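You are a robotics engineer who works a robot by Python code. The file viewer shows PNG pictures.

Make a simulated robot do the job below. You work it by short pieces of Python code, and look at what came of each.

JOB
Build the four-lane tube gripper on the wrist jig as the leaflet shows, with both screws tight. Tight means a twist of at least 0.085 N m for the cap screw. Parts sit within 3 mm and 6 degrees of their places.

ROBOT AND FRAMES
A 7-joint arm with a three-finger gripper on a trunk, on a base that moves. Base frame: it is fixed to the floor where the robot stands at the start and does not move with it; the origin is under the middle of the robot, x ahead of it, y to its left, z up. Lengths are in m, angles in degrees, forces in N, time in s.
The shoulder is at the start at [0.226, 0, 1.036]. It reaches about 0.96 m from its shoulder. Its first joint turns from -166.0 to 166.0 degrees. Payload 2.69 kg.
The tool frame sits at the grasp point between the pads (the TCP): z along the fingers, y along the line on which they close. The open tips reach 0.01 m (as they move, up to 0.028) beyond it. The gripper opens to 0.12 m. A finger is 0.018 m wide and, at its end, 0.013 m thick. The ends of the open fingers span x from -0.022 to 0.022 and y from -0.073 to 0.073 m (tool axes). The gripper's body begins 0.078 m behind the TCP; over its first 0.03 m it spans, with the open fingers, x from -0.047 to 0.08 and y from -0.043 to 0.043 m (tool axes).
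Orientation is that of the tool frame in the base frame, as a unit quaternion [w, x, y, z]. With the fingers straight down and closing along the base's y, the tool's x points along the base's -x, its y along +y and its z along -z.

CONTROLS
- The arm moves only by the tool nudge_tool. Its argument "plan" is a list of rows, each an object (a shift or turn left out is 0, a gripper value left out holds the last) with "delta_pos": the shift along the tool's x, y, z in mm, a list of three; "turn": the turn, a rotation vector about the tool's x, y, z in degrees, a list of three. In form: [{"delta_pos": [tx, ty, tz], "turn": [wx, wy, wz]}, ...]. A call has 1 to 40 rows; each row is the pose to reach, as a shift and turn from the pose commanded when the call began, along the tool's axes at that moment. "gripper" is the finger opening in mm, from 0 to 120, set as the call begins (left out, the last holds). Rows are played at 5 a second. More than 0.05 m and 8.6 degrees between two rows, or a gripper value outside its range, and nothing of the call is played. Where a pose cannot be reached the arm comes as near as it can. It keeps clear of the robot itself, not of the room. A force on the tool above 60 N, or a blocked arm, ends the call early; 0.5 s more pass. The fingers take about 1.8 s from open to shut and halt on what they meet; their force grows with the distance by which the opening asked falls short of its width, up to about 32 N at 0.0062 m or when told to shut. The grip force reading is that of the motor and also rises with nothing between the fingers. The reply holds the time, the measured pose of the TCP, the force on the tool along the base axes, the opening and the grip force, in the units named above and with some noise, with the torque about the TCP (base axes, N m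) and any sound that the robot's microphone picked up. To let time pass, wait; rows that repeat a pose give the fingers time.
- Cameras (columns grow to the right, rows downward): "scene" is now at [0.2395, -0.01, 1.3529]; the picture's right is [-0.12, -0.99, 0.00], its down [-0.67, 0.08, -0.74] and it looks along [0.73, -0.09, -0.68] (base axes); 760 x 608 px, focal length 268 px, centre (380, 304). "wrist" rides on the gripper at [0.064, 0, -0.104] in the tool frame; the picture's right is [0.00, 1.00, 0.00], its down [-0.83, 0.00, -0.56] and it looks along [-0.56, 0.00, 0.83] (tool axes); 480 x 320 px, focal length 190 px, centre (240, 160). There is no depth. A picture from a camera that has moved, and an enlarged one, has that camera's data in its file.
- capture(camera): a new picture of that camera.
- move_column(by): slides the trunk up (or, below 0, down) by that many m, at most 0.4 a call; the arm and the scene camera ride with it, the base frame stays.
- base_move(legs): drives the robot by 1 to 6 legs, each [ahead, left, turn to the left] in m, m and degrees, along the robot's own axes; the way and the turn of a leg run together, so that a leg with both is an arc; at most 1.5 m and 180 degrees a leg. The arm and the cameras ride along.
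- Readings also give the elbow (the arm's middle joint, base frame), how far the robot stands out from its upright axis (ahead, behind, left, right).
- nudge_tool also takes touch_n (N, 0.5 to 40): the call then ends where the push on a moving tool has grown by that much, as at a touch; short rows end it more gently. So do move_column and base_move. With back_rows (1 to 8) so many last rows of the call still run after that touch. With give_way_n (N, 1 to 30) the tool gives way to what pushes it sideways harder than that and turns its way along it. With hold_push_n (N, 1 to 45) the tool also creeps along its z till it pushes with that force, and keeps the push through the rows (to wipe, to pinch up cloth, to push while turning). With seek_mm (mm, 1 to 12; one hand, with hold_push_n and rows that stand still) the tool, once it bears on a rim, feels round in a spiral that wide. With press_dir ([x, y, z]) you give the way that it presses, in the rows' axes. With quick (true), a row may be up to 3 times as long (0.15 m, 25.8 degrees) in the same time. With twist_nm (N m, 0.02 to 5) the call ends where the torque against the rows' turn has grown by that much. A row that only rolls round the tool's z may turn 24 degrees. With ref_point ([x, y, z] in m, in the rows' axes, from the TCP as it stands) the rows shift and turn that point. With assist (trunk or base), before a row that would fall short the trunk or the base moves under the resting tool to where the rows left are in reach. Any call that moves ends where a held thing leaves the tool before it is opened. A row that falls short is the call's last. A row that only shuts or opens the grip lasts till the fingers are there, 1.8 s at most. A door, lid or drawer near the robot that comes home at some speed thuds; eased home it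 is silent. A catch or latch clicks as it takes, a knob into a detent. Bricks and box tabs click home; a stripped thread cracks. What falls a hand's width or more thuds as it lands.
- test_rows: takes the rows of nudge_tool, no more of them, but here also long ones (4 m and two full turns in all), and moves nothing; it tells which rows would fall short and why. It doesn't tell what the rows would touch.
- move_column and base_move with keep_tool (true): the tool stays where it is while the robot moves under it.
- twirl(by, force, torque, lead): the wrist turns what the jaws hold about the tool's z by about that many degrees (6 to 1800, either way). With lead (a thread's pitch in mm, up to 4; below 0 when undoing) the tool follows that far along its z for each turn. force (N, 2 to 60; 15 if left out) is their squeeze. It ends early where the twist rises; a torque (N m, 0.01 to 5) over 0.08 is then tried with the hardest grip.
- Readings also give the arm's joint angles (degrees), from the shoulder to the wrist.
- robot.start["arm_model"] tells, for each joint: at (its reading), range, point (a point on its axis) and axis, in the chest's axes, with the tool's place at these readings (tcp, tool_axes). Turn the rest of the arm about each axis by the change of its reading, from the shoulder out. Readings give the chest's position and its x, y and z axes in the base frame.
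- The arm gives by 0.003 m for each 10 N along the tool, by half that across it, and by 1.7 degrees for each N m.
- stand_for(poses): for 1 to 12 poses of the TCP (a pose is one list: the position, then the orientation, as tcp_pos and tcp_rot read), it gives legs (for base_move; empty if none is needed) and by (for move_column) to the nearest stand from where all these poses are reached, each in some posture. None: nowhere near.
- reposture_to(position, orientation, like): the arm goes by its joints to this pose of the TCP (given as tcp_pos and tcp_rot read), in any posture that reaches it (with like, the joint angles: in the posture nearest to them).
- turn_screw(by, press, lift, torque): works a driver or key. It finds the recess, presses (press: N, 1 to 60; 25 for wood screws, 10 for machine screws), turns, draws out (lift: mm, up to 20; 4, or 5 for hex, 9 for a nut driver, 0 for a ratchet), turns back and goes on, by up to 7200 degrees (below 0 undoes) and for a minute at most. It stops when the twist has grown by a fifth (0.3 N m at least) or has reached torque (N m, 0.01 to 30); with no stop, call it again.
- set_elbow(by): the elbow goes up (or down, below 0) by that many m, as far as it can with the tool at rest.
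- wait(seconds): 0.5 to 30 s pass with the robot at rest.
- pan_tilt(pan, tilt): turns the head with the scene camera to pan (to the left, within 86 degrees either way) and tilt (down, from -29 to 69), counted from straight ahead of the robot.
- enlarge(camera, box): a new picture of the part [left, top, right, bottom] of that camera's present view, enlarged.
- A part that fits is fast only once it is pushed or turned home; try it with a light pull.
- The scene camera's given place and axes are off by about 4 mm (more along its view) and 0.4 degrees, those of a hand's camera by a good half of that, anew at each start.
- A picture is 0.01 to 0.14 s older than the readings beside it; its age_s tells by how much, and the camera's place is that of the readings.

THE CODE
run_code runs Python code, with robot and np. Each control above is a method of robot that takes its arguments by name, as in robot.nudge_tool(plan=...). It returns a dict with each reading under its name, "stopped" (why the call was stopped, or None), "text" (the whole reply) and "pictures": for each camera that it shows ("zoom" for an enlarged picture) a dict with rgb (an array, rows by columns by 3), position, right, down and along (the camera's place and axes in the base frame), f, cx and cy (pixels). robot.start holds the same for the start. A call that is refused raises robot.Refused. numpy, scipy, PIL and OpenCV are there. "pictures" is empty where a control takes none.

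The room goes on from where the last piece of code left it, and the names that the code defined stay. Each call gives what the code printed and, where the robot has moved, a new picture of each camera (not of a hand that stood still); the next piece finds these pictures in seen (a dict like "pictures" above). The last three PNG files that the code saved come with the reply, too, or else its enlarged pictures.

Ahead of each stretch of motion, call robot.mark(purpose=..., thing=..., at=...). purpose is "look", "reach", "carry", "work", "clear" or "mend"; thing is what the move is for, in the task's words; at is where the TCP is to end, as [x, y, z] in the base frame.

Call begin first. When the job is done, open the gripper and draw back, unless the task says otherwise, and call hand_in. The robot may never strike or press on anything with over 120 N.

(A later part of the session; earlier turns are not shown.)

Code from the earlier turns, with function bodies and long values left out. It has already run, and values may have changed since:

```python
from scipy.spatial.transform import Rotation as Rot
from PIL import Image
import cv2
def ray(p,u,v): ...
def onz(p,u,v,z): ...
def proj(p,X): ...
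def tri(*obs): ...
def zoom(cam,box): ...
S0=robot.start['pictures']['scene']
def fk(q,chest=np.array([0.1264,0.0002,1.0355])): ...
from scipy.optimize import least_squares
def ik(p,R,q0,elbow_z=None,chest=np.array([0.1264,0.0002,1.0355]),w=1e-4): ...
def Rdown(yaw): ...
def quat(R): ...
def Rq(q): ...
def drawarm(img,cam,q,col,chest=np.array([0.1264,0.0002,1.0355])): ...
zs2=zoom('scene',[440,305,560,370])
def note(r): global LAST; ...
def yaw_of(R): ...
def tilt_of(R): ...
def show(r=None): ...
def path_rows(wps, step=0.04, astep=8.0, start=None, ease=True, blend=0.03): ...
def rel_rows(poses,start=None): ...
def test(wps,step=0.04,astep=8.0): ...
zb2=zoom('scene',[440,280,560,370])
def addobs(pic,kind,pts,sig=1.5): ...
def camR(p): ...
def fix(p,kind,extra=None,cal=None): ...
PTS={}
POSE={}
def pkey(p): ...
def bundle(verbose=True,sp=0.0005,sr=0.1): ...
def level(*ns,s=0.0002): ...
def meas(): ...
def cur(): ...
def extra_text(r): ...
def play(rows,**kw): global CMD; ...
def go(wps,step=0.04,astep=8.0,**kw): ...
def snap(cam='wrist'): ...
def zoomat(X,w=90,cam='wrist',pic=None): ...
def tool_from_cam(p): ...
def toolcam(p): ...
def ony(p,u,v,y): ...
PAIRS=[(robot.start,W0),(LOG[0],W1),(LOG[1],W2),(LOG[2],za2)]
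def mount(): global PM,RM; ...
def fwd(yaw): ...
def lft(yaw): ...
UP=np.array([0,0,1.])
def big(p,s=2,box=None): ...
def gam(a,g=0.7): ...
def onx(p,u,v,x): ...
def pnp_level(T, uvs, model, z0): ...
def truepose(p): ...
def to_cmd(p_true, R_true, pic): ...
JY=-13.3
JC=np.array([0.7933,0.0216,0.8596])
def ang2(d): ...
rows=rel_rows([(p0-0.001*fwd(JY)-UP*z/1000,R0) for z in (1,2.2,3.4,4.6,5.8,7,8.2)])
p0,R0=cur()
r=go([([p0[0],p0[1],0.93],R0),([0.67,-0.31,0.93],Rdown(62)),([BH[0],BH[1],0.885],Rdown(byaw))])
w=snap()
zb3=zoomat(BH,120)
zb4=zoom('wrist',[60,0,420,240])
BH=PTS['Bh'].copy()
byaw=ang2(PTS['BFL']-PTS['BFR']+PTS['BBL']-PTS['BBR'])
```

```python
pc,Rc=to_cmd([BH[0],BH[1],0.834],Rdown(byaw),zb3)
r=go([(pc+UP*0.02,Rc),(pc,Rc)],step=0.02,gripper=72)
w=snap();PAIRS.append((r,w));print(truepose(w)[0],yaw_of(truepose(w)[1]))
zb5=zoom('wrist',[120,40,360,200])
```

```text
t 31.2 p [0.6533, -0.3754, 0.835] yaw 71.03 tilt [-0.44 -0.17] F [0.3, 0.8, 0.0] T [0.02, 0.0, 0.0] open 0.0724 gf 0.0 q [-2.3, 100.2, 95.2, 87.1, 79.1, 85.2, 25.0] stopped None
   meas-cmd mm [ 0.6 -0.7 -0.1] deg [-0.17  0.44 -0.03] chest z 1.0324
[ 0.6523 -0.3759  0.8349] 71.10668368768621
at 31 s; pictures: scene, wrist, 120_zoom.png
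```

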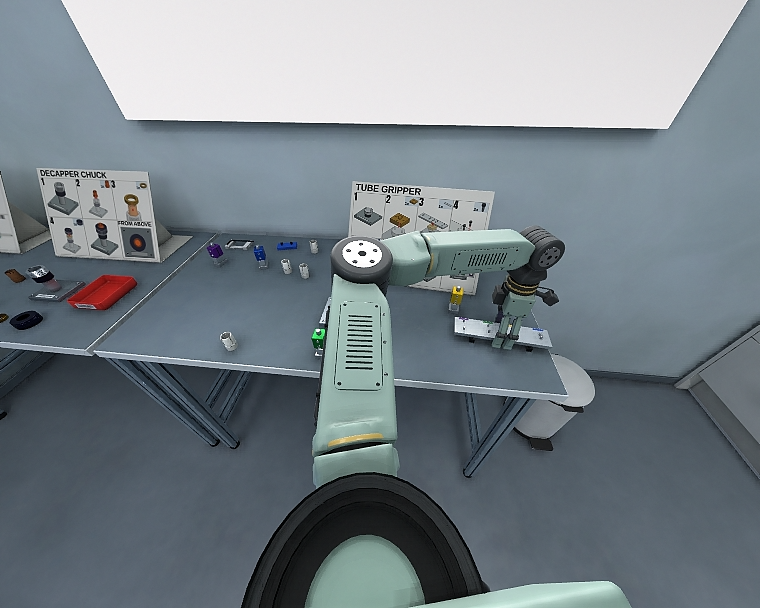

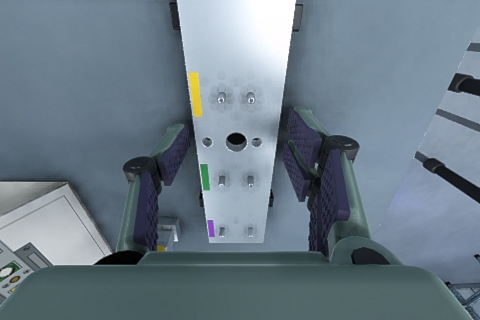

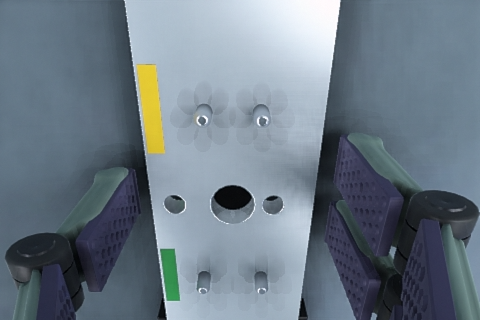

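```python
addobs(zb5,'w',dict(Bh=(233,204),Bhb=(175,204),Bhf=(273,205),BpYb=(202,120),BpYf=(262,120),BpGb=(203,290),BpGf=(262,290)),0.8)
r=play([dict(delta_pos=[0,0,0])],gripper=0)
zb6=zoom('wrist',[120,40,360,200])
robot.mark(purpose='carry',thing='lane bar',at=[JC[0],JC[1],0.886])
p0,R0=cur();y0=yaw_of(R0)
JC=np.array([0.7931,0.0215,0.8596])
wps=[(p0+UP*0.04,R0),([0.66,-0.35,0.93],Rdown(y0+15)),([0.70,-0.17,0.935],Rdown(y0+100)),([0.785,0.005,0.93],Rdown(250)),([JC[0],JC[1],0.908],Rdown(256.7))]
test(wps,0.02,7)
```

```text
t 32.3 p [0.6532, -0.3756, 0.835] yaw 71.03 tilt [-0.37 -0.27] F [0.5, -0.2, 0.4] T [-0.01, 0.01, -0.01] open 0.056 gf 31.4 q [-2.3, 100.2, 95.2, 87.2, 79.1, 85.1, 24.9] stopped None
['mean force: [0.16, 0.11, 0.03]']
   meas-cmd mm [ 0.5 -0.9 -0.1] deg [-0.27  0.37 -0.03] chest z 1.0324
31 would fall short: row 30, 31 (row 30: joint 7 at its end (1 is at the shoulder); short by 0.003 m and 71.0 degrees; another posture of the arm reaches the last pose; with assist the robot looks for a place from which the rows are in reach)
at 32 s; pictures: scene, wrist, 123_zoom.png
```

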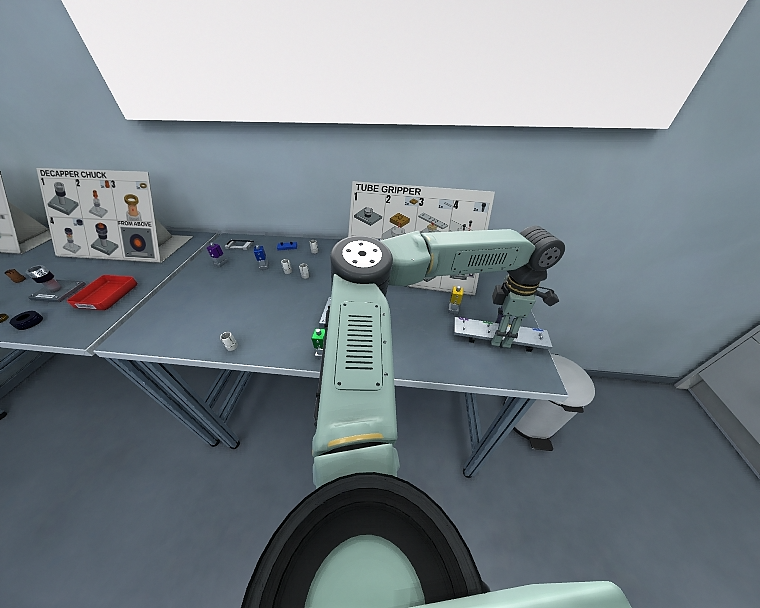

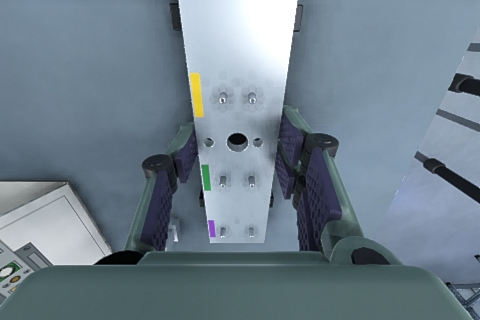

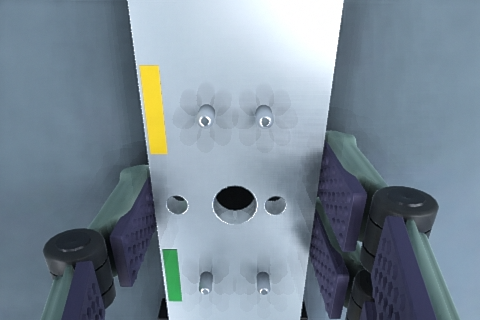

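```python
def rel_rows(poses,start=None):
    p0,R0=start or cur();out=[];prev=np.zeros(3)
    for p,R in poses:
        v=np.degrees(Rot.from_matrix(R0.T@R).as_rotvec());n=np.linalg.norm(v)
        if n>1e-6:
            v2=v-360*v/n
            if np.linalg.norm(v2-prev)<np.linalg.norm(v-prev): v=v2
        prev=v
        out.append(dict(delta_pos=[round(float(x),2) for x in R0.T@(np.array(p)-p0)*1000],turn=[round(float(x),3) for x in v]))
    return out
rows=path_rows(wps,0.02,7);print(rows[-4:])
test(wps,0.02,7)
```

```text
[{'delta_pos': [-383.83, 0.28, -95.34], 'turn': [-0.0, 0.0, -171.493]}, {'delta_pos': [-400.16, -1.72, -93.64], 'turn': [-0.0, 0.0, -178.123]}, {'delta_pos': [-413.71, -3.42, -80.78], 'turn': [-0.0, 0.0, -183.222]}, {'delta_pos': [-420.27, -4.25, -72.87], 'turn': [-0.0, 0.0, -185.631]}]
31 every row is in reach
at 32 s; pictures: scene, wrist
```

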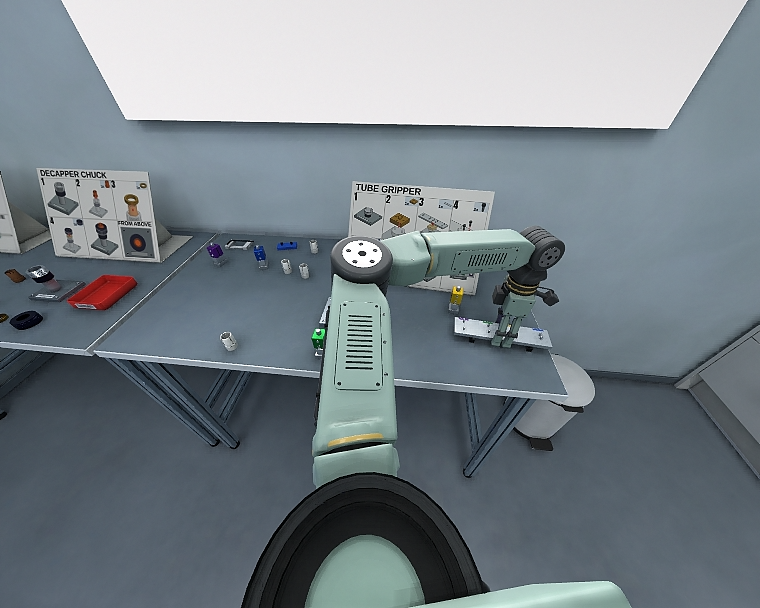

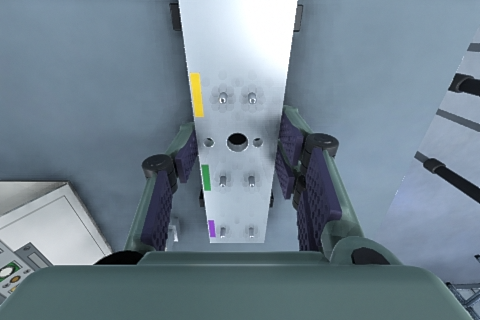

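```python
r=go(wps,0.02,7)
w=snap();PAIRS.append((r,w));print(truepose(w)[0],yaw_of(truepose(w)[1]))
zb7=zoom('wrist',[120,40,360,200])
zb8=zoom('wrist',[150,150,330,270])
zsb=zoom('scene',[295,270,395,335])
```

```text
t 38.9 p [0.7964, 0.0225, 0.9076] yaw -103.40 tilt [0. 0.] F [-0.2, 0.1, -3.3] T [-0.02, 0.0, -0.01] open 0.056 gf 31.0 q [-45.4, 108.7, 94.1, 84.5, 71.1, 87.9, -114.9] stopped None
   meas-cmd mm [ 3.3  1.  -0.4] deg [-0.  -0.  -0.1] chest z 1.0316
[0.7961 0.0234 0.9065] -103.29103142111353
at 39 s; pictures: scene, wrist, 130_zoom.png, 131_zoom.png, 132_zoom.png
```

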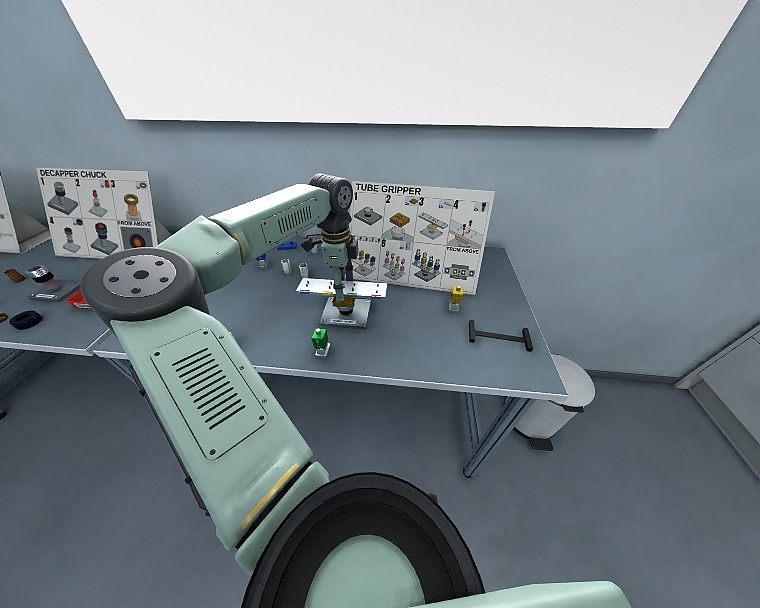

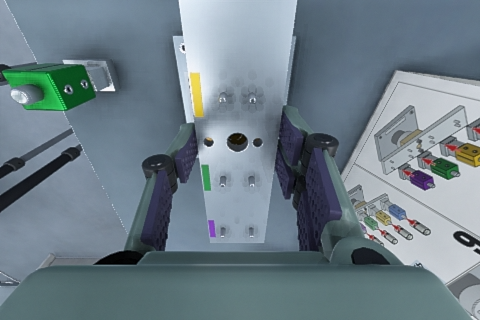

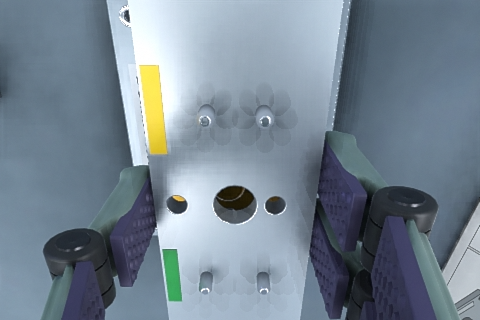

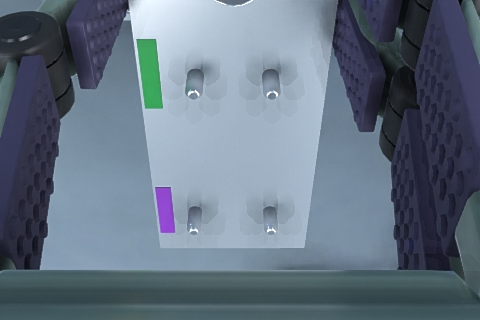

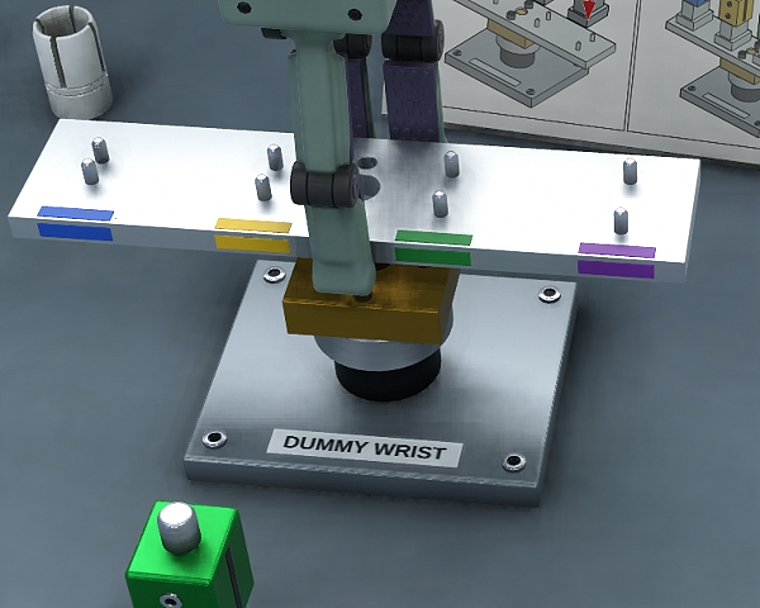

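```python
zb9=zoom('wrist',[160,15,310,115])
zb10=zoom('wrist',[197,115,277,168])
zgw=zoom('wrist',[0,35,135,125])
```

```text
at 39 s; pictures: 134_zoom.png, 135_zoom.png, 136_zoom.png
```

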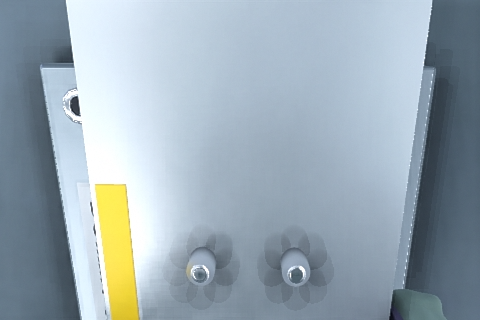

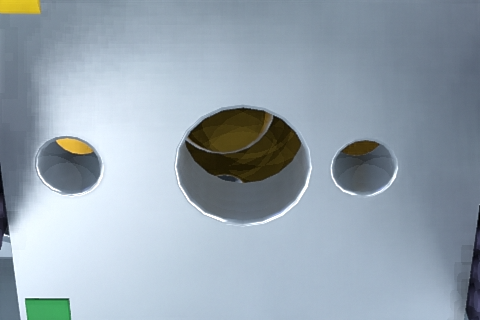

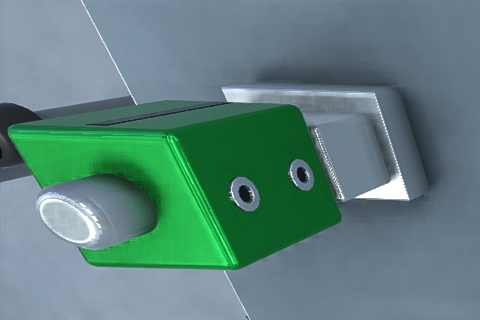

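```python
addobs(zb9,'w',dict(JFL=(40,68),JBL=(436,68)),1.0)
addobs(zsb,'s',dict(JsBL=(274,273),JsBR=(549,293),JsFL=(215,438),JsFR=(514,461),JFL=(185,459),JFR=(541,487),JBR=(578,283)),1.5)
# bar model: x toward the purple end, y away from the colour marks
BM=dict(h=(0,0,0),hb=(0,-20,0),hf=(0,14,0),BL=(118,-28,0),FL=(118,28,0),BR=(-118,-28,0),FR=(-118,28,0))
for k,x,s in (('B',-94.5,6),('Y',-31.5,8.5),('G',31.5,11),('P',94.5,13.5)):
    BM['p'+k+'b']=(x,-s,8.2);BM['p'+k+'f']=(x,s,8.2)
BM={k:np.array(v)/1000 for k,v in BM.items()}
def C(p,kind): return fix(p,kind,POSE.get(pkey(p)))
def rigid(model,views,p0,yaw0,tilt_sd=None):
    def pose(x): return Rot.from_rotvec([x[3],x[4],0]).as_matrix()@Rot.from_euler('z',x[5]).as_matrix()
    def f(x):
        R=pose(x);e=[]
        for cam,pts,s in views:
            for n,uv in pts.items(): e+=list((proj(cam,R@model[n]+x[:3])-uv)/s)
        if tilt_sd: e+=list(x[3:5]/np.radians(tilt_sd))
        return np.array(e)
    s=least_squares(f,list(p0)+[0,0,np.radians(yaw0)],x_scale=[1e-3]*3+[1e-2]*3,loss='soft_l1')
    sd=np.sqrt(np.diag(np.linalg.inv(s.jac.T@s.jac)))
    print('rigid',s.x[:3].round(4),'tilt',np.degrees(s.x[3:5]).round(2),'yaw',np.degrees(s.x[5]).round(2),'sd',(sd[:3]*1000).round(2),np.degrees(sd[3:]).round(2),'max res',np.abs(s.fun).max().round(1))
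    return s.x[:3],np.degrees(s.x[5]),pose(s.x)
bundle(False,sp=0.0007)
JP=(PTS['Jbig']+PTS['Jsmall'])/2;print(JP,ang2(PTS['JFL']-PTS['JFR']+PTS['JBL']-PTS['JBR']))
vw=[(C(zb7,'w'),dict(h=(235,204),hb=(177,204),hf=(275,205),pYb=(205,120),pYf=(265,120),pGb=(205,290),pGf=(264,290)),1),
    (C(zb10,'w'),dict(h=(244,165),hb=(70,166),hf=(364,167)),1.5),
    (C(zb9,'w'),dict(pYb=(200,273),pYf=(295,273)),1),
    (C(zb8,'w'),dict(BL=(161,247),FL=(304,247),pGb=(193,95),pGf=(272,95),pPb=(194,230),pPf=(270,230)),1)]
vs=[(C(zsb,'s'),dict(pBb=(88,161),pBf=(98,141),pYb=(262,177),pYf=(274,147),pGb=(440,193),pGf=(451,153),pPb=(621,210),pPf=(630,161),BR=(10,216),FR=(59,119),BL=(687,265),FL=(701,159)),1.5)]
kb=rigid(BM,vw,[0.796,0.023,0.895],-103.3);rigid(BM,vs,[0.796,0.023,0.895],-103.3);kb2=rigid(BM,vw+vs,[0.796,0.023,0.895],-103.3)
print(truepose(zb7)[0])
# boss top outline as it should appear through the hole
im=big(zb10);cam=C(zb10,'w')
for zz,rr,col in ((0.875,0.005,(255,0,0)),(0.874,0.006,(0,255,0))):
    for a in np.arange(0,360,6):
        cv2.circle(im,tuple(int(round(2*v)) for v in proj(cam,np.array([JP[0],JP[1],zz])+rr*fwd(a))),1,col,-1)
Image.fromarray(gam(im)).save('a.png')
```

```text
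s mm [-1.9   1.09 -6.29] +- [1.77 2.03 1.76] deg [-0.51  0.15  0.31] +- [0.16 0.14 0.1 ]
w mm [ 1.44 -0.12 -0.91] +- [0.48 0.68 0.98] deg [-0.14  0.22  0.03] +- [0.1  0.08 0.1 ]
rms px 0.66 worst [('JFR', 's', array([-3.4, -0.5])), ('Ac', 'w', array([1. , 2.6])), ('BFL', 's', array([ 3. , -1.7])), ('JFR', 's', array([-3.6, -1.5]))]
[0.7932 0.0216 0.8599] 76.70906879309666
rigid [0.797  0.0246 0.8952] tilt [-0.04  0.08] yaw -103.51 sd [0.1  0.27 0.54] [0.28 0.42 0.1 ] max res 2.0
rigid [0.7971 0.0245 0.8959] tilt [-0.2   0.46] yaw -103.47 sd [1.65 0.17 1.32] [0.38 0.79 0.41] max res 2.6
rigid [0.7971 0.0247 0.8954] tilt [-0.05  0.07] yaw -103.48 sd [0.08 0.1  0.18] [0.14 0.4  0.09] max res 2.2
[0.7962 0.0235 0.9063]
at 39 s; pictures: a.png
```

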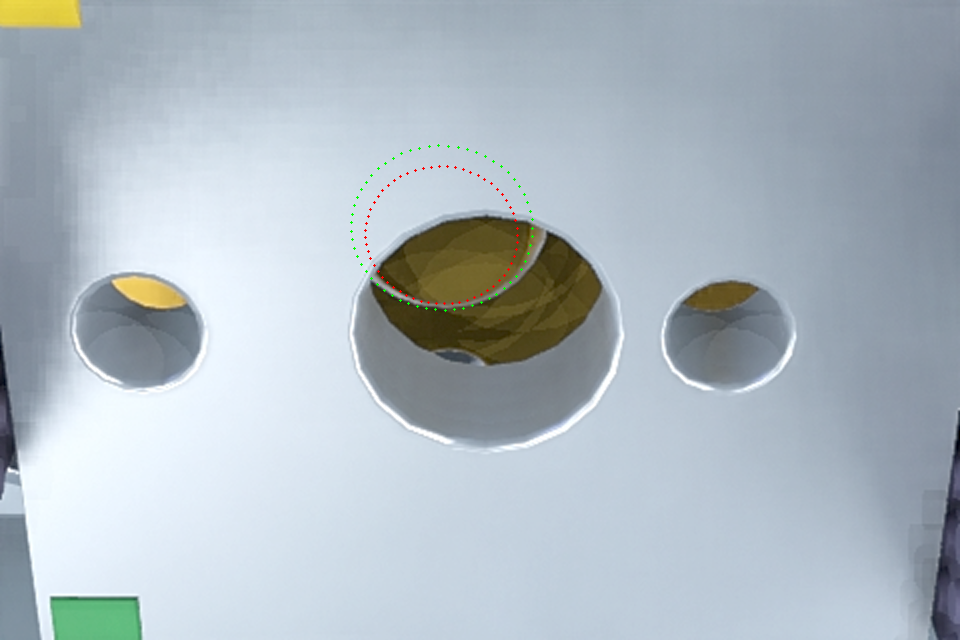

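```python
p0,R0=cur();dl=np.array([JP[0]-kb2[0][0],JP[1]-kb2[0][1],0]);R1=Rot.from_euler('z',0.25,degrees=True).as_matrix()@R0
rows=rel_rows([(p0+dl*0.7-UP*0.002,R1)]+[(p0+dl-UP*z/1000,R1) for z in (5,7.5,10,12,14,16,18,20,22,24,26,28)])
r=play(rows,touch_n=8)
w=snap();PAIRS.append((r,w));print(truepose(w)[0],yaw_of(truepose(w)[1]))
zb11=zoom('wrist',[160,15,310,115])
zb12=zoom('wrist',[197,115,277,168])
zsb2=zoom('scene',[295,270,395,335])
```

```text
t 41.1 p [0.7896, 0.0179, 0.8966] yaw -102.82 tilt [ 0.07 -0.09] F [0.3, -0.1, -1.2] T [0.02, -0.01, -0.01] open 0.056 gf 31.8 q [-45.7, 108.2, 94.7, 86.5, 71.5, 86.7, -116.6] stopped stopped in row 8: the force on the tool changed by as much as was asked; the commanded pose now lies on the row's line, as far along as the tool got
["stopped in row 8: the force on the tool changed by as much as was asked; the commanded pose now lies on the row's line, as far along as the tool got"]
   meas-cmd mm [ 0.4 -0.5 16.6] deg [-0.09 -0.07  0.23] chest z 1.0316
[0.7908 0.0196 0.8963] -102.94494184766116
at 41 s; pictures: scene, wrist, 139_zoom.png, 140_zoom.png, 141_zoom.png
```

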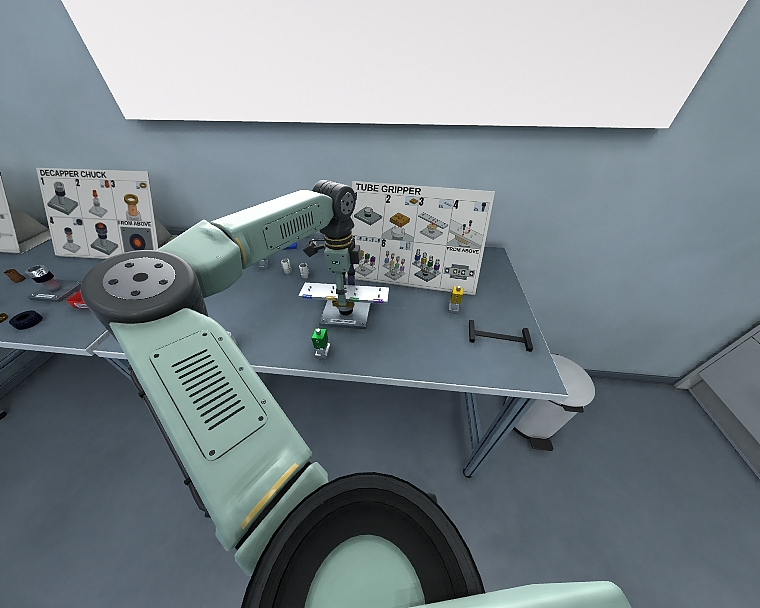

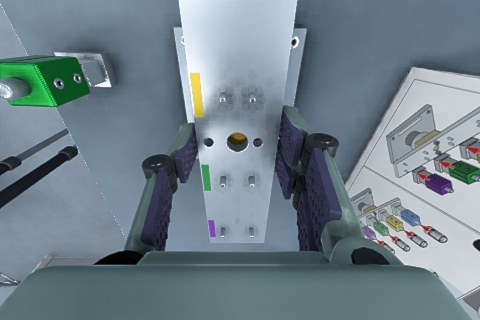

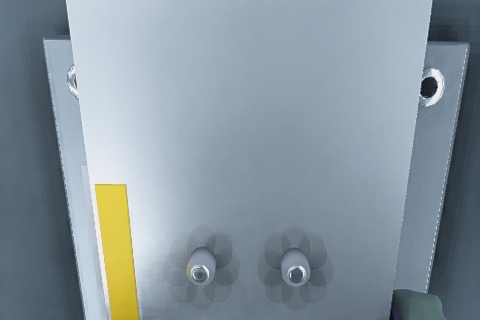

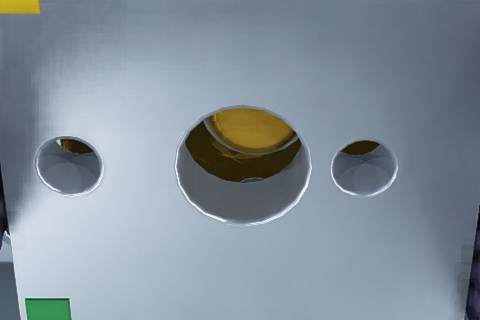

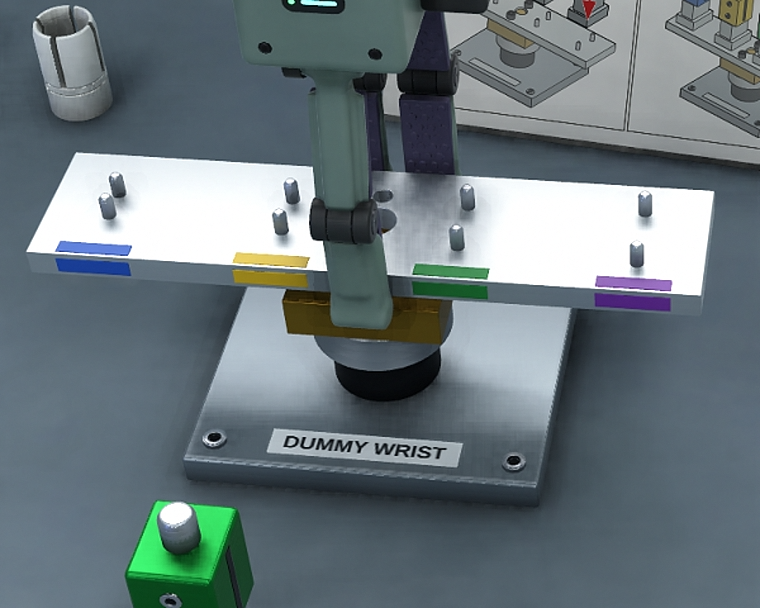

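```python
addobs(zb11,'w',dict(JFL=(43,39),JBL=(469,43),JsBL=(429,86)),1.0)
addobs(zsb2,'s',dict(JsFL=(215,438),JsFR=(514,461),JFL=(185,459),JFR=(541,487)),1.5)
bundle(False,sp=0.0007)
JP=(PTS['Jbig']+PTS['Jsmall'])/2;print(JP)
vw=[(C(zb12,'w'),dict(h=(244,165),hb=(70,166),hf=(364,167)),1.5),(C(zb11,'w'),dict(pYb=(200,273),pYf=(295,273)),1)]
z8=dict(zb8);z8.update({k:zb11[k] for k in ('position','right','down','along')})
vw.append((C(z8,'w'),dict(BL=(161,247),FL=(304,247),pGb=(193,95),pGf=(272,95),pPb=(194,230),pPf=(270,230)),1))
vs=[(C(zsb2,'s'),dict(pBb=(106,196),pBf=(116,175),pYb=(279,212),pYf=(291,181),pGb=(457,228),pGf=(468,187),pPb=(637,245),pPf=(645,194),BR=(27,252),FR=(77,153),BL=(702,296),FL=(715,191)),1.5)]
kb3=rigid(BM,vw+vs,[0.796,0.023,0.885],-103.3)
im=big(zb12);cam=C(zb12,'w')
for zz,rr,col in ((0.875,0.005,(255,0,0)),(0.874,0.006,(0,255,0))):
    for a in np.arange(0,360,6):
        cv2.circle(im,tuple(int(round(2*v)) for v in proj(cam,np.array([JP[0],JP[1],zz])+rr*fwd(a))),1,col,-1)
Image.fromarray(gam(im)).save('a.png')
```

```text
s mm [-1.98  1.15 -6.47] +- [1.75 2.   1.73] deg [-0.5   0.14  0.31] +- [0.16 0.14 0.09]
w mm [ 1.47 -0.07 -0.9 ] +- [0.46 0.67 0.98] deg [-0.15  0.22  0.03] +- [0.1  0.08 0.1 ]
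rms px 0.66 worst [('Ac', 'w', array([1. , 2.6])), ('JFR', 'w', array([-2.1, -0.6])), ('JFR', 'w', array([-1.6,  0.6])), ('BFL', 's', array([ 3. , -1.7]))]
[0.7932 0.0217 0.8599]
rigid [0.7914 0.02   0.8848] tilt [-0.16  0.12] yaw -103.12 sd [0.08 0.1  0.17] [0.14 0.41 0.09] max res 2.1
at 41 s; pictures: a.png
```

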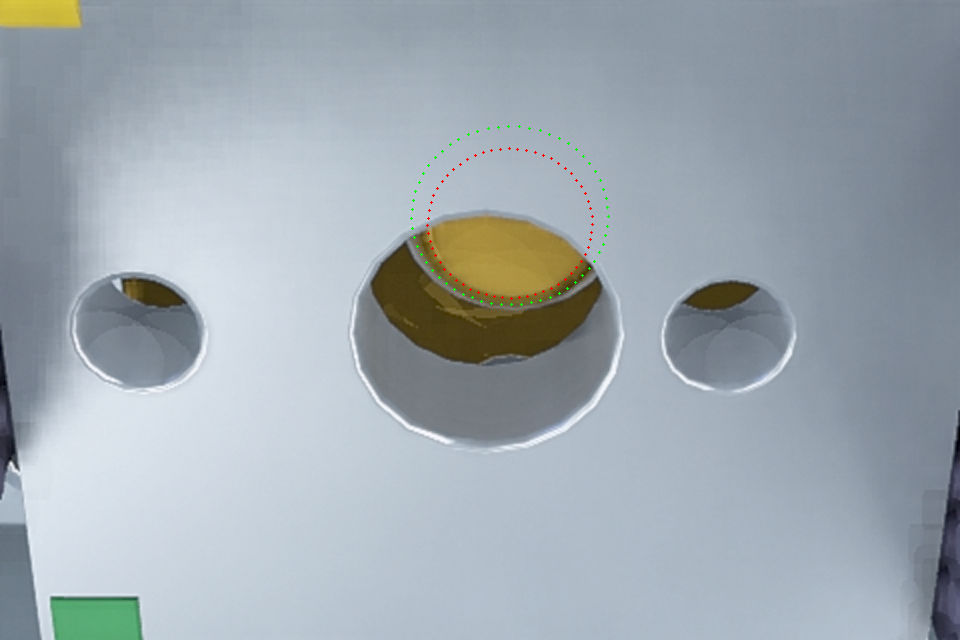

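```python
pc,Rc=r['cmd'];CMD=(np.array([pc[0],pc[1],meas()[0][2]]),Rc)
p0,R0=cur();dl=np.array([JP[0]-kb3[0][0],JP[1]-kb3[0][1],0]);R1=Rot.from_euler('z',-0.1,degrees=True).as_matrix()@R0
rows=rel_rows([(p0+dl+UP*0.0008,R1)]+[(p0+dl-UP*z/1000,R1) for z in (0,1.5,3,5,7,9,10.5,12,13.5,15,16.5)])
r=play(rows,touch_n=8)
w=snap();PAIRS.append((r,w));print(truepose(w)[0],yaw_of(truepose(w)[1]))
zb13=zoom('wrist',[160,5,310,105])
zb14=zoom('wrist',[197,115,277,168])
zsb3=zoom('scene',[295,270,395,335])
```

```text
t 43.6 p [0.7928, 0.0189, 0.8868] yaw -102.91 tilt [0.25 0.05] F [-1.1, -0.4, -2.0] T [0.04, -0.06, -0.01] open 0.056 gf 31.3 q [-45.7, 107.6, 95.3, 86.6, 72.2, 85.9, -116.5] stopped stopped in row 10: the force on the tool changed by as much as was asked; the commanded pose now lies on the row's line, as far along as the tool got
["stopped in row 10: the force on the tool changed by as much as was asked; the commanded pose now lies on the row's line, as far along as the tool got"]
   meas-cmd mm [ 1.8 -1.2  6.7] deg [ 0.05 -0.25  0.24] chest z 1.0316
[0.7915 0.0188 0.8872] -102.88660805285399
at 44 s; pictures: scene, wrist, 145_zoom.png, 146_zoom.png, 147_zoom.png
```

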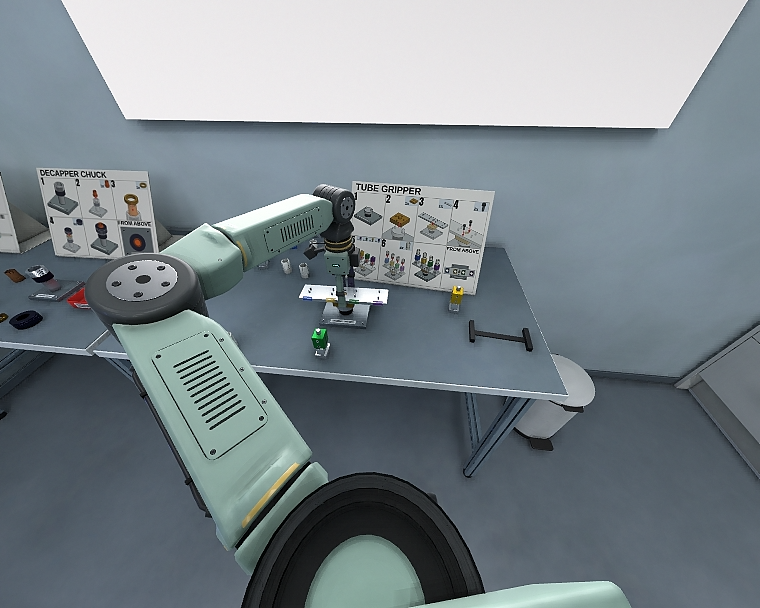

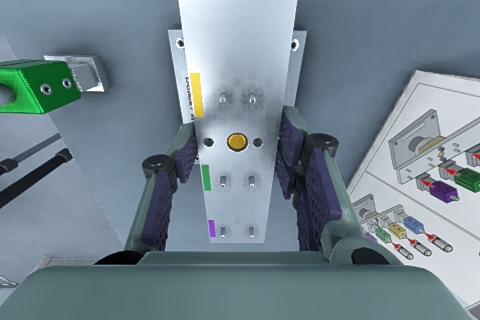

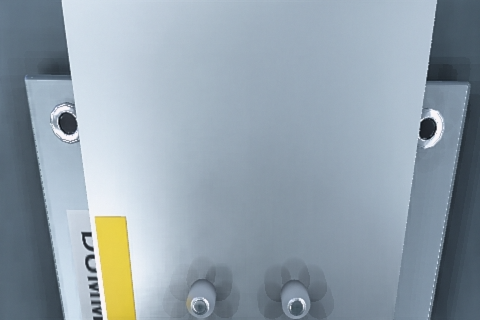

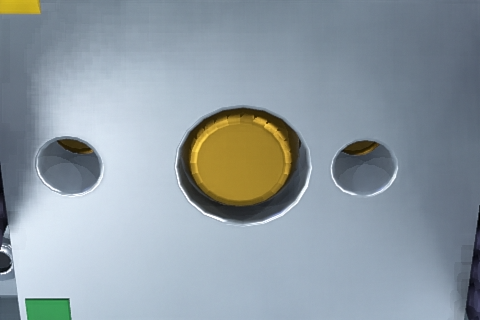

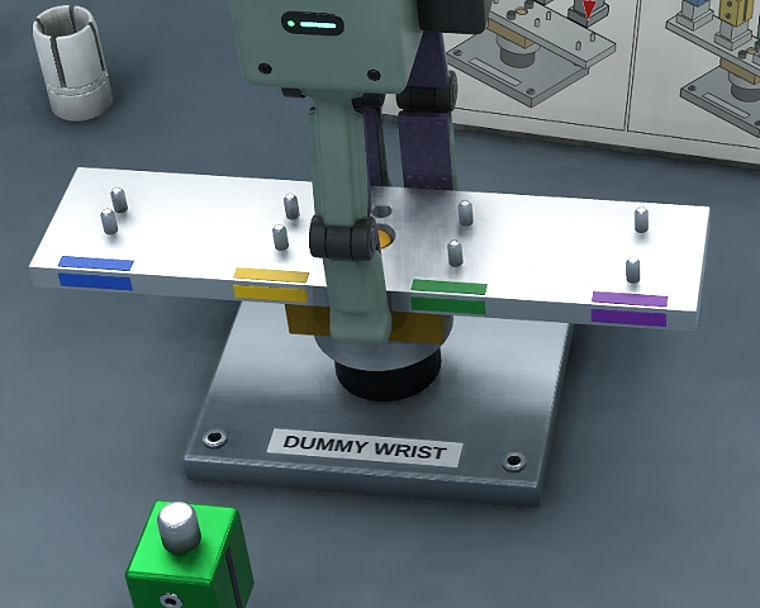

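```python
addobs(zb13,'w',dict(JFL=(25,79),JBL=(470,85),JsBL=(426,127),JsFL=(66,122)),1.0)
addobs(zsb3,'s',dict(JsFL=(215,438),JsFR=(514,461),JFL=(185,459),JFR=(541,487)),1.5)
bundle(False,sp=0.0007)
z8.update({k:zb13[k] for k in ('position','right','down','along')})
vw=[(C(zb14,'w'),dict(h=(244,165),hb=(70,166),hf=(364,167)),1.5),(C(zb13,'w'),dict(pYb=(200,305),pYf=(295,305)),1),(C(z8,'w'),dict(BL=(161,247),FL=(304,247),pGb=(193,95),pGf=(272,95),pPb=(194,230),pPf=(270,230)),1)]
vs=[(C(zsb3,'s'),dict(pBb=(108,211),pBf=(118,190),pYb=(279,227),pYf=(290,196),pGb=(455,243),pGf=(465,202),pPb=(632,259),pPf=(642,209),BR=(30,267),FR=(79,168),BL=(698,311),FL=(710,207)),1.5)]
kb4=rigid(BM,vw+vs,[0.796,0.023,0.875],-103.3)
print('jig',ang2(PTS['JFL']-PTS['JFR']+PTS['JBL']-PTS['JBR'])-180)
def au(p): return np.array([p@fwd(JY),p@lft(JY),p[2]]).round(3)
def W(a,u,z): return a*fwd(JY)+u*lft(JY)+z*UP
S0c=C(S0,'s')
FAR={}
for n,(u,v,z) in dict(purple=(218,263,.8),blue=(263,266,.8),key=(240,243,.82),screwL=(282.5,243.2,.825),screwR=(291.5,242.5,.825),c1=(315,252,.8),c2=(288,273,.8),c3=(306,277,.8),c4=(232,348,.8),green=(322,353,.8),leafL=(346,280,.8),leafR=(476,296,.8),tL=(95,352,.8),tR=(566,397,.8),tBack=(300,237,.8),legR=(466,476,0),legL=(215,445,0),legL2=(237,447,0)).items():
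    FAR[n]=onz(S0c,u,v,z);print(n,FAR[n].round(3),au(FAR[n]))
print('jig',au(JP),'yellow',au(PTS['Ytop']))
print('leaflet top', [au(onz(S0c,353,183,z)) for z in (0.98,1.0,1.02,1.04)])
```

```text
s mm [-2.01  1.67 -6.33] +- [1.73 1.99 1.72] deg [-0.47  0.15  0.29] +- [0.15 0.14 0.09]
w mm [ 1.58 -0.21 -0.99] +- [0.45 0.67 0.98] deg [-0.15  0.22  0.02] +- [0.1  0.08 0.1 ]
rms px 0.66 worst [('JFR', 'w', array([-2.4, -0.6])), ('JFR', 'w', array([-1.8,  0.7])), ('Ac', 'w', array([0.9, 2.6])), ('BFL', 's', array([ 3. , -1.7]))]
rigid [0.7935 0.0211 0.8758] tilt [-0.04 -0.02] yaw -103.04 sd [0.09 0.11 0.19] [0.15 0.43 0.1 ] max res 1.7
jig -103.32859129203305
purple [1.117 0.477 0.8  ] [0.977 0.721 0.8  ]
blue [1.077 0.311 0.8  ] [0.976 0.55  0.8  ]
key [1.217 0.418 0.82 ] [1.088 0.687 0.82 ]
screwL [1.185 0.251 0.825] [1.096 0.517 0.825]
screwR [1.186 0.218 0.825] [1.104 0.485 0.825]
c1 [1.147 0.13  0.8  ] [1.086 0.391 0.8  ]
c2 [1.022 0.217 0.8  ] [0.945 0.446 0.8  ]
c3 [0.991 0.153 0.8  ] [0.929 0.377 0.8  ]
c4 [0.708 0.32  0.8  ] [0.615 0.474 0.8  ]
green [0.663 0.088 0.8  ] [0.624 0.238 0.8  ]
leafL [0.957 0.018 0.8  ] [0.927 0.238 0.8  ]
leafR [ 0.823 -0.384  0.8  ] [ 0.89  -0.184  0.8  ]
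tL [0.739 0.664 0.8  ] [0.566 0.817 0.8  ]
tR [ 0.474 -0.451  0.8  ] [ 0.565 -0.33   0.8  ]
tBack [1.272 0.198 0.8  ] [1.192 0.486 0.8  ]
legR [ 0.53  -0.423  0.   ] [ 0.613 -0.289  0.   ]
legL [0.802 0.713 0.   ] [0.616 0.878 0.   ]
legL2 [0.779 0.607 0.   ] [0.619 0.77  0.   ]
jig [0.767 0.204 0.86 ] yellow [ 0.824 -0.107  0.878]
leaflet top [array([1.321, 0.273, 0.98 ]), array([1.263, 0.261, 1.   ]), array([1.205, 0.249, 1.02 ]), array([1.146, 0.237, 1.04 ])]
at 44 s; pictures: none, as the robot has not moved
```

```python
p0,R0=cur()
robot.mark(purpose='clear',thing='lane bar',at=[p0[0],p0[1],0.955])
r=play([dict(delta_pos=[0,0,0])],gripper=72)
r=go([([p0[0],p0[1],0.955],R0)],step=0.03)
w=snap();PAIRS.append((r,w))
zb15=zoom('wrist',[195,80,285,140]);zb16=zoom('wrist',[120,10,360,170])
zsb4=zoom('scene',[295,270,395,335])
```

```text
t 44.5 p [0.7921, 0.0199, 0.887] yaw -102.91 tilt [-0.32  0.04] F [0.0, -0.6, 0.7] T [0.0, -0.02, -0.03] open 0.0717 gf 0.1 q [-45.4, 107.5, 95.4, 85.9, 72.0, 86.4, -116.2] stopped None
['mean force: [-0.02, -0.3, -0.62]']
   meas-cmd mm [-0.7  1.   0.2] deg [-0.02  0.57  0.  ] chest z 1.0317
t 45.7 p [0.7935, 0.0184, 0.955] yaw -102.91 tilt [-0.32  0.04] F [1.0, -0.3, -0.7] T [0.02, -0.02, 0.01] open 0.0717 gf 0.1 q [-44.6, 112.2, 91.6, 81.7, 67.7, 92.0, -114.2] stopped None
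   meas-cmd mm [ 0.7 -0.5 -0. ] deg [-0.02  0.57  0.  ] chest z 1.0317
at 46 s; pictures: scene, wrist, 152_zoom.png, 153_zoom.png, 154_zoom.png
```

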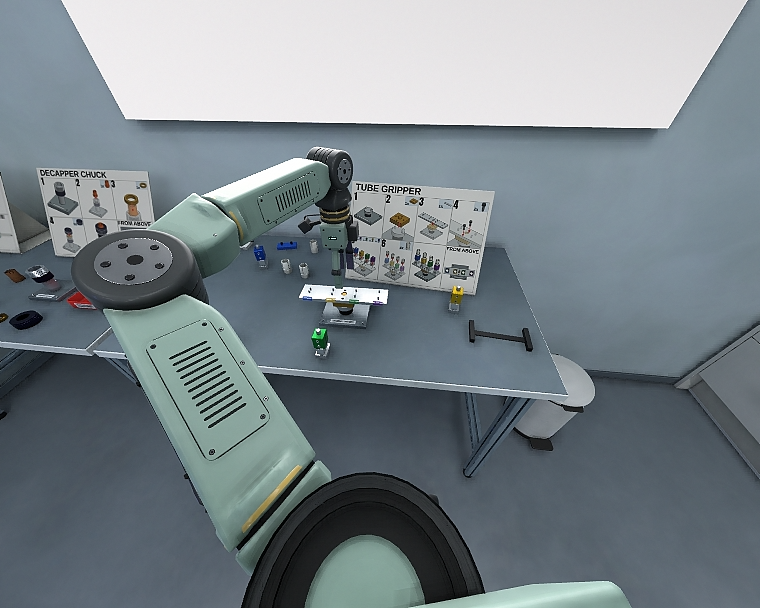

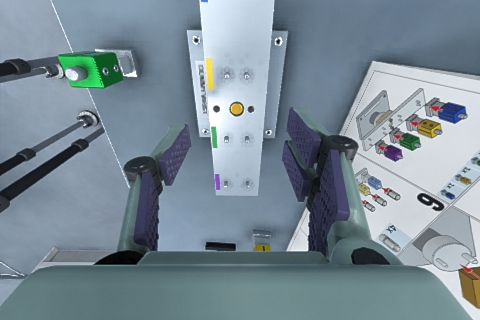

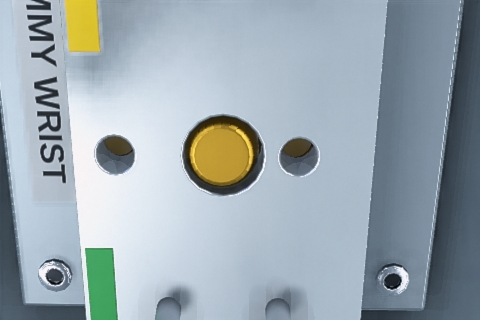

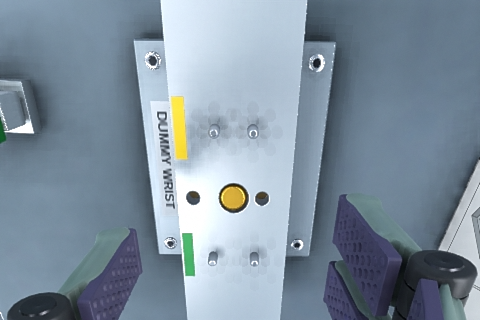

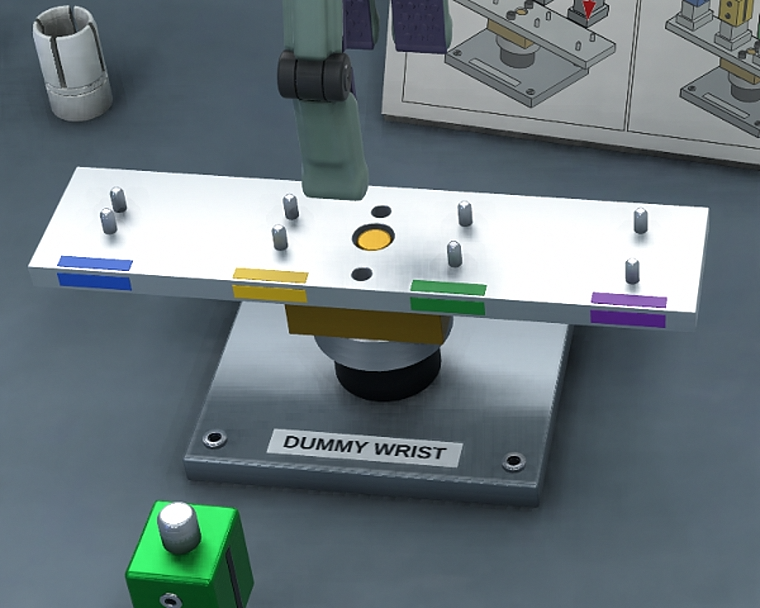

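```python
addobs(zb15,'w',dict(Lh=(223,154),Lhb=(114,154),Lhf=(298,156),JsFR=(55,275),JsBR=(393,278),JFR=(23,303),JBR=(424,309)),1.0)
addobs(zb16,'w',dict(JFL=(134,41),JBL=(336,43),JsFL=(153,61),JsBL=(317,63),LpYb=(213,132),LpYf=(253,132),LpGb=(212,262),LpGf=(254,263)),0.8)
addobs(zsb4,'s',dict(JsFL=(215,438),JsFR=(514,461),JFL=(185,459),JFR=(541,487),Lh=(373,237),Lhb=(361,274),Lhf=(381,211),LpYb=(278,227),LpYf=(290,196),LpGb=(454,243),LpGf=(464,202)),1.5)
bundle('L',sp=0.0007)
zfar0=zoom('scene',[245,228,325,288]);zc40=zoom('scene',[205,322,255,362])
v=Rot.from_euler('z',6.65,degrees=True).apply(W(0.234,0.55,0)-np.array([0.0017,-0.0014,0]))/0.9978
print(v)
robot.mark(purpose='reach',thing='cap screw',at=[float(x) for x in W(1.098,0.517,0.85)])
r=note(robot.base_move(legs=[[float(v[0]),float(v[1]),-13.3]]));CMD=None;print(r['text'])
```

```text
s mm [-2.32  2.38 -6.1 ] +- [1.68 1.91 1.68] deg [-0.41  0.18  0.29] +- [0.15 0.13 0.09]
w mm [ 1.5  -0.17 -1.12] +- [0.44 0.66 0.97] deg [-0.14  0.21  0.01] +- [0.09 0.08 0.1 ]
rms px 0.66 worst [('JFR', 'w', array([-2.5, -1.1])), ('Ac', 'w', array([0.9, 2.6])), ('JFR', 'w', array([-1.7,  0.3])), ('BFL', 's', array([ 3. , -1.7]))]
Lh [0.7935 0.0213 0.8754] [0.4 0.5 1.2]
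Lhb [0.7738 0.0258 0.8757] [0.4 0.4 1.2]
Lhf [0.807  0.018  0.8758] [0.4 0.5 1.3]
LpGb [ 0.7756 -0.0067  0.8844] [0.5 0.5 1.2]
LpGf [ 0.7969 -0.0117  0.885 ] [0.5 0.5 1.2]
LpYb [0.7922 0.0541 0.8844] [0.5 0.5 1.3]
LpYf [0.809  0.0503 0.8843] [0.5 0.5 1.3]
[0.2949 0.5215 0.    ]
t: 50.4
tcp_pos: [1.1235, 0.3297, 0.9546]
tcp_rot: [-0.002, 0.845, 0.535, -0.001]
wrist_force: [-0.2, -0.8, -0.5]
torque: [-0.01, -0.01, -0.01]
opening: 0.0717
gripper_force: 0.0
joint angles: [-44.6, 112.2, 91.6, 81.8, 67.7, 91.9, -114.2]
elbow: [0.8648, 0.5799, 1.1675]
trunk travel left (down, up): [-0.608, 0.005]
robot x, y, heading: [0.3454, 0.4826, -12.3]
stands out: [0.853, 0.306, 0.306, 0.306]
chest position: [0.4686, 0.4548, 1.0309]
chest axes: [[0.9767, -0.2147, -0.0002], [0.2147, 0.9767, 0.0], [0.0002, -0.0001, 1.0]]
head pan, tilt: [-6.9, 42.5]
at 50 s; pictures: scene, wrist, 156_zoom.png, 157_zoom.png
```

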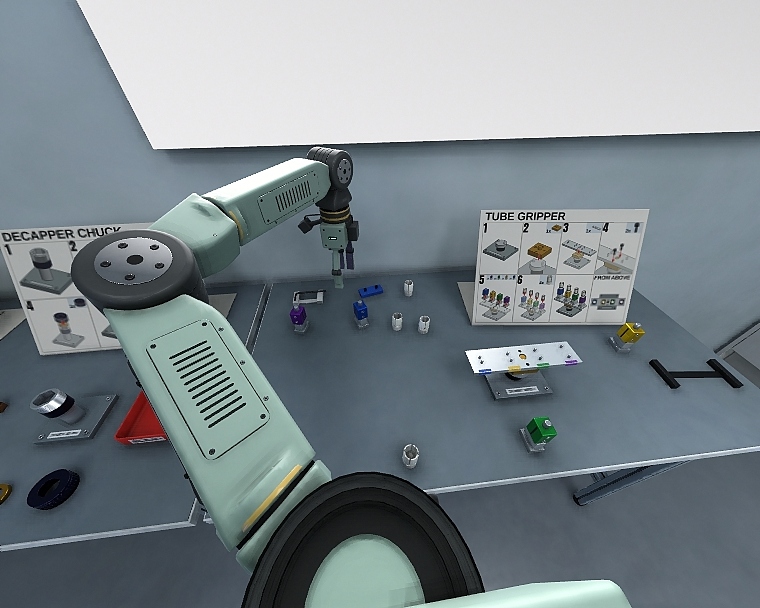

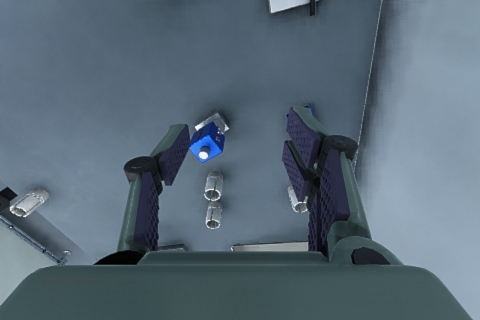

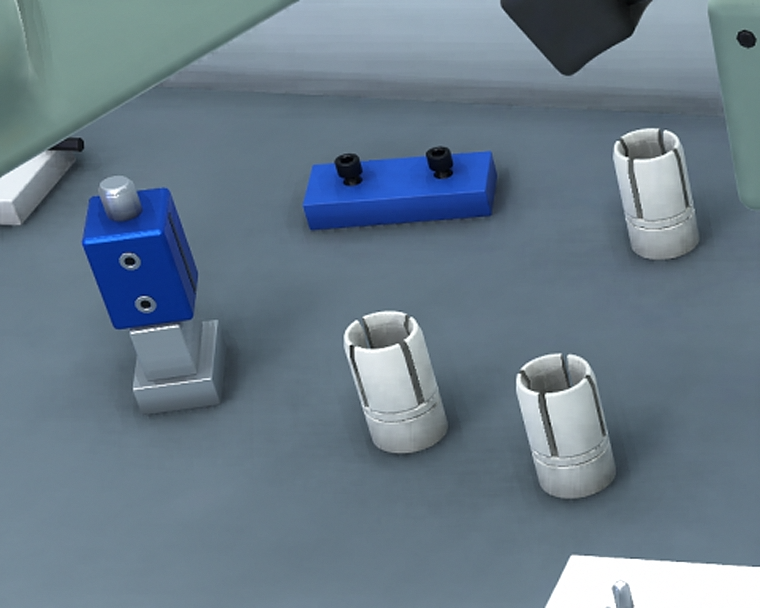

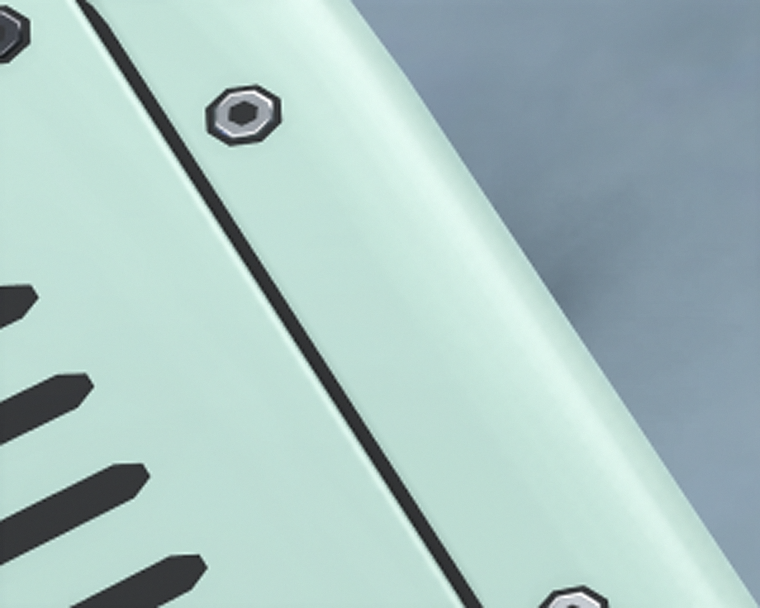

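```python
S3=snap('scene');W3=snap()
zsb5=zoom('scene',[460,325,590,410])
zsc=zoom('scene',[347,272,397,312])
zk=zoom('scene',[280,280,340,340])
```

```text
at 50 s; pictures: 162_zoom.png, 163_zoom.png, 164_zoom.png
```

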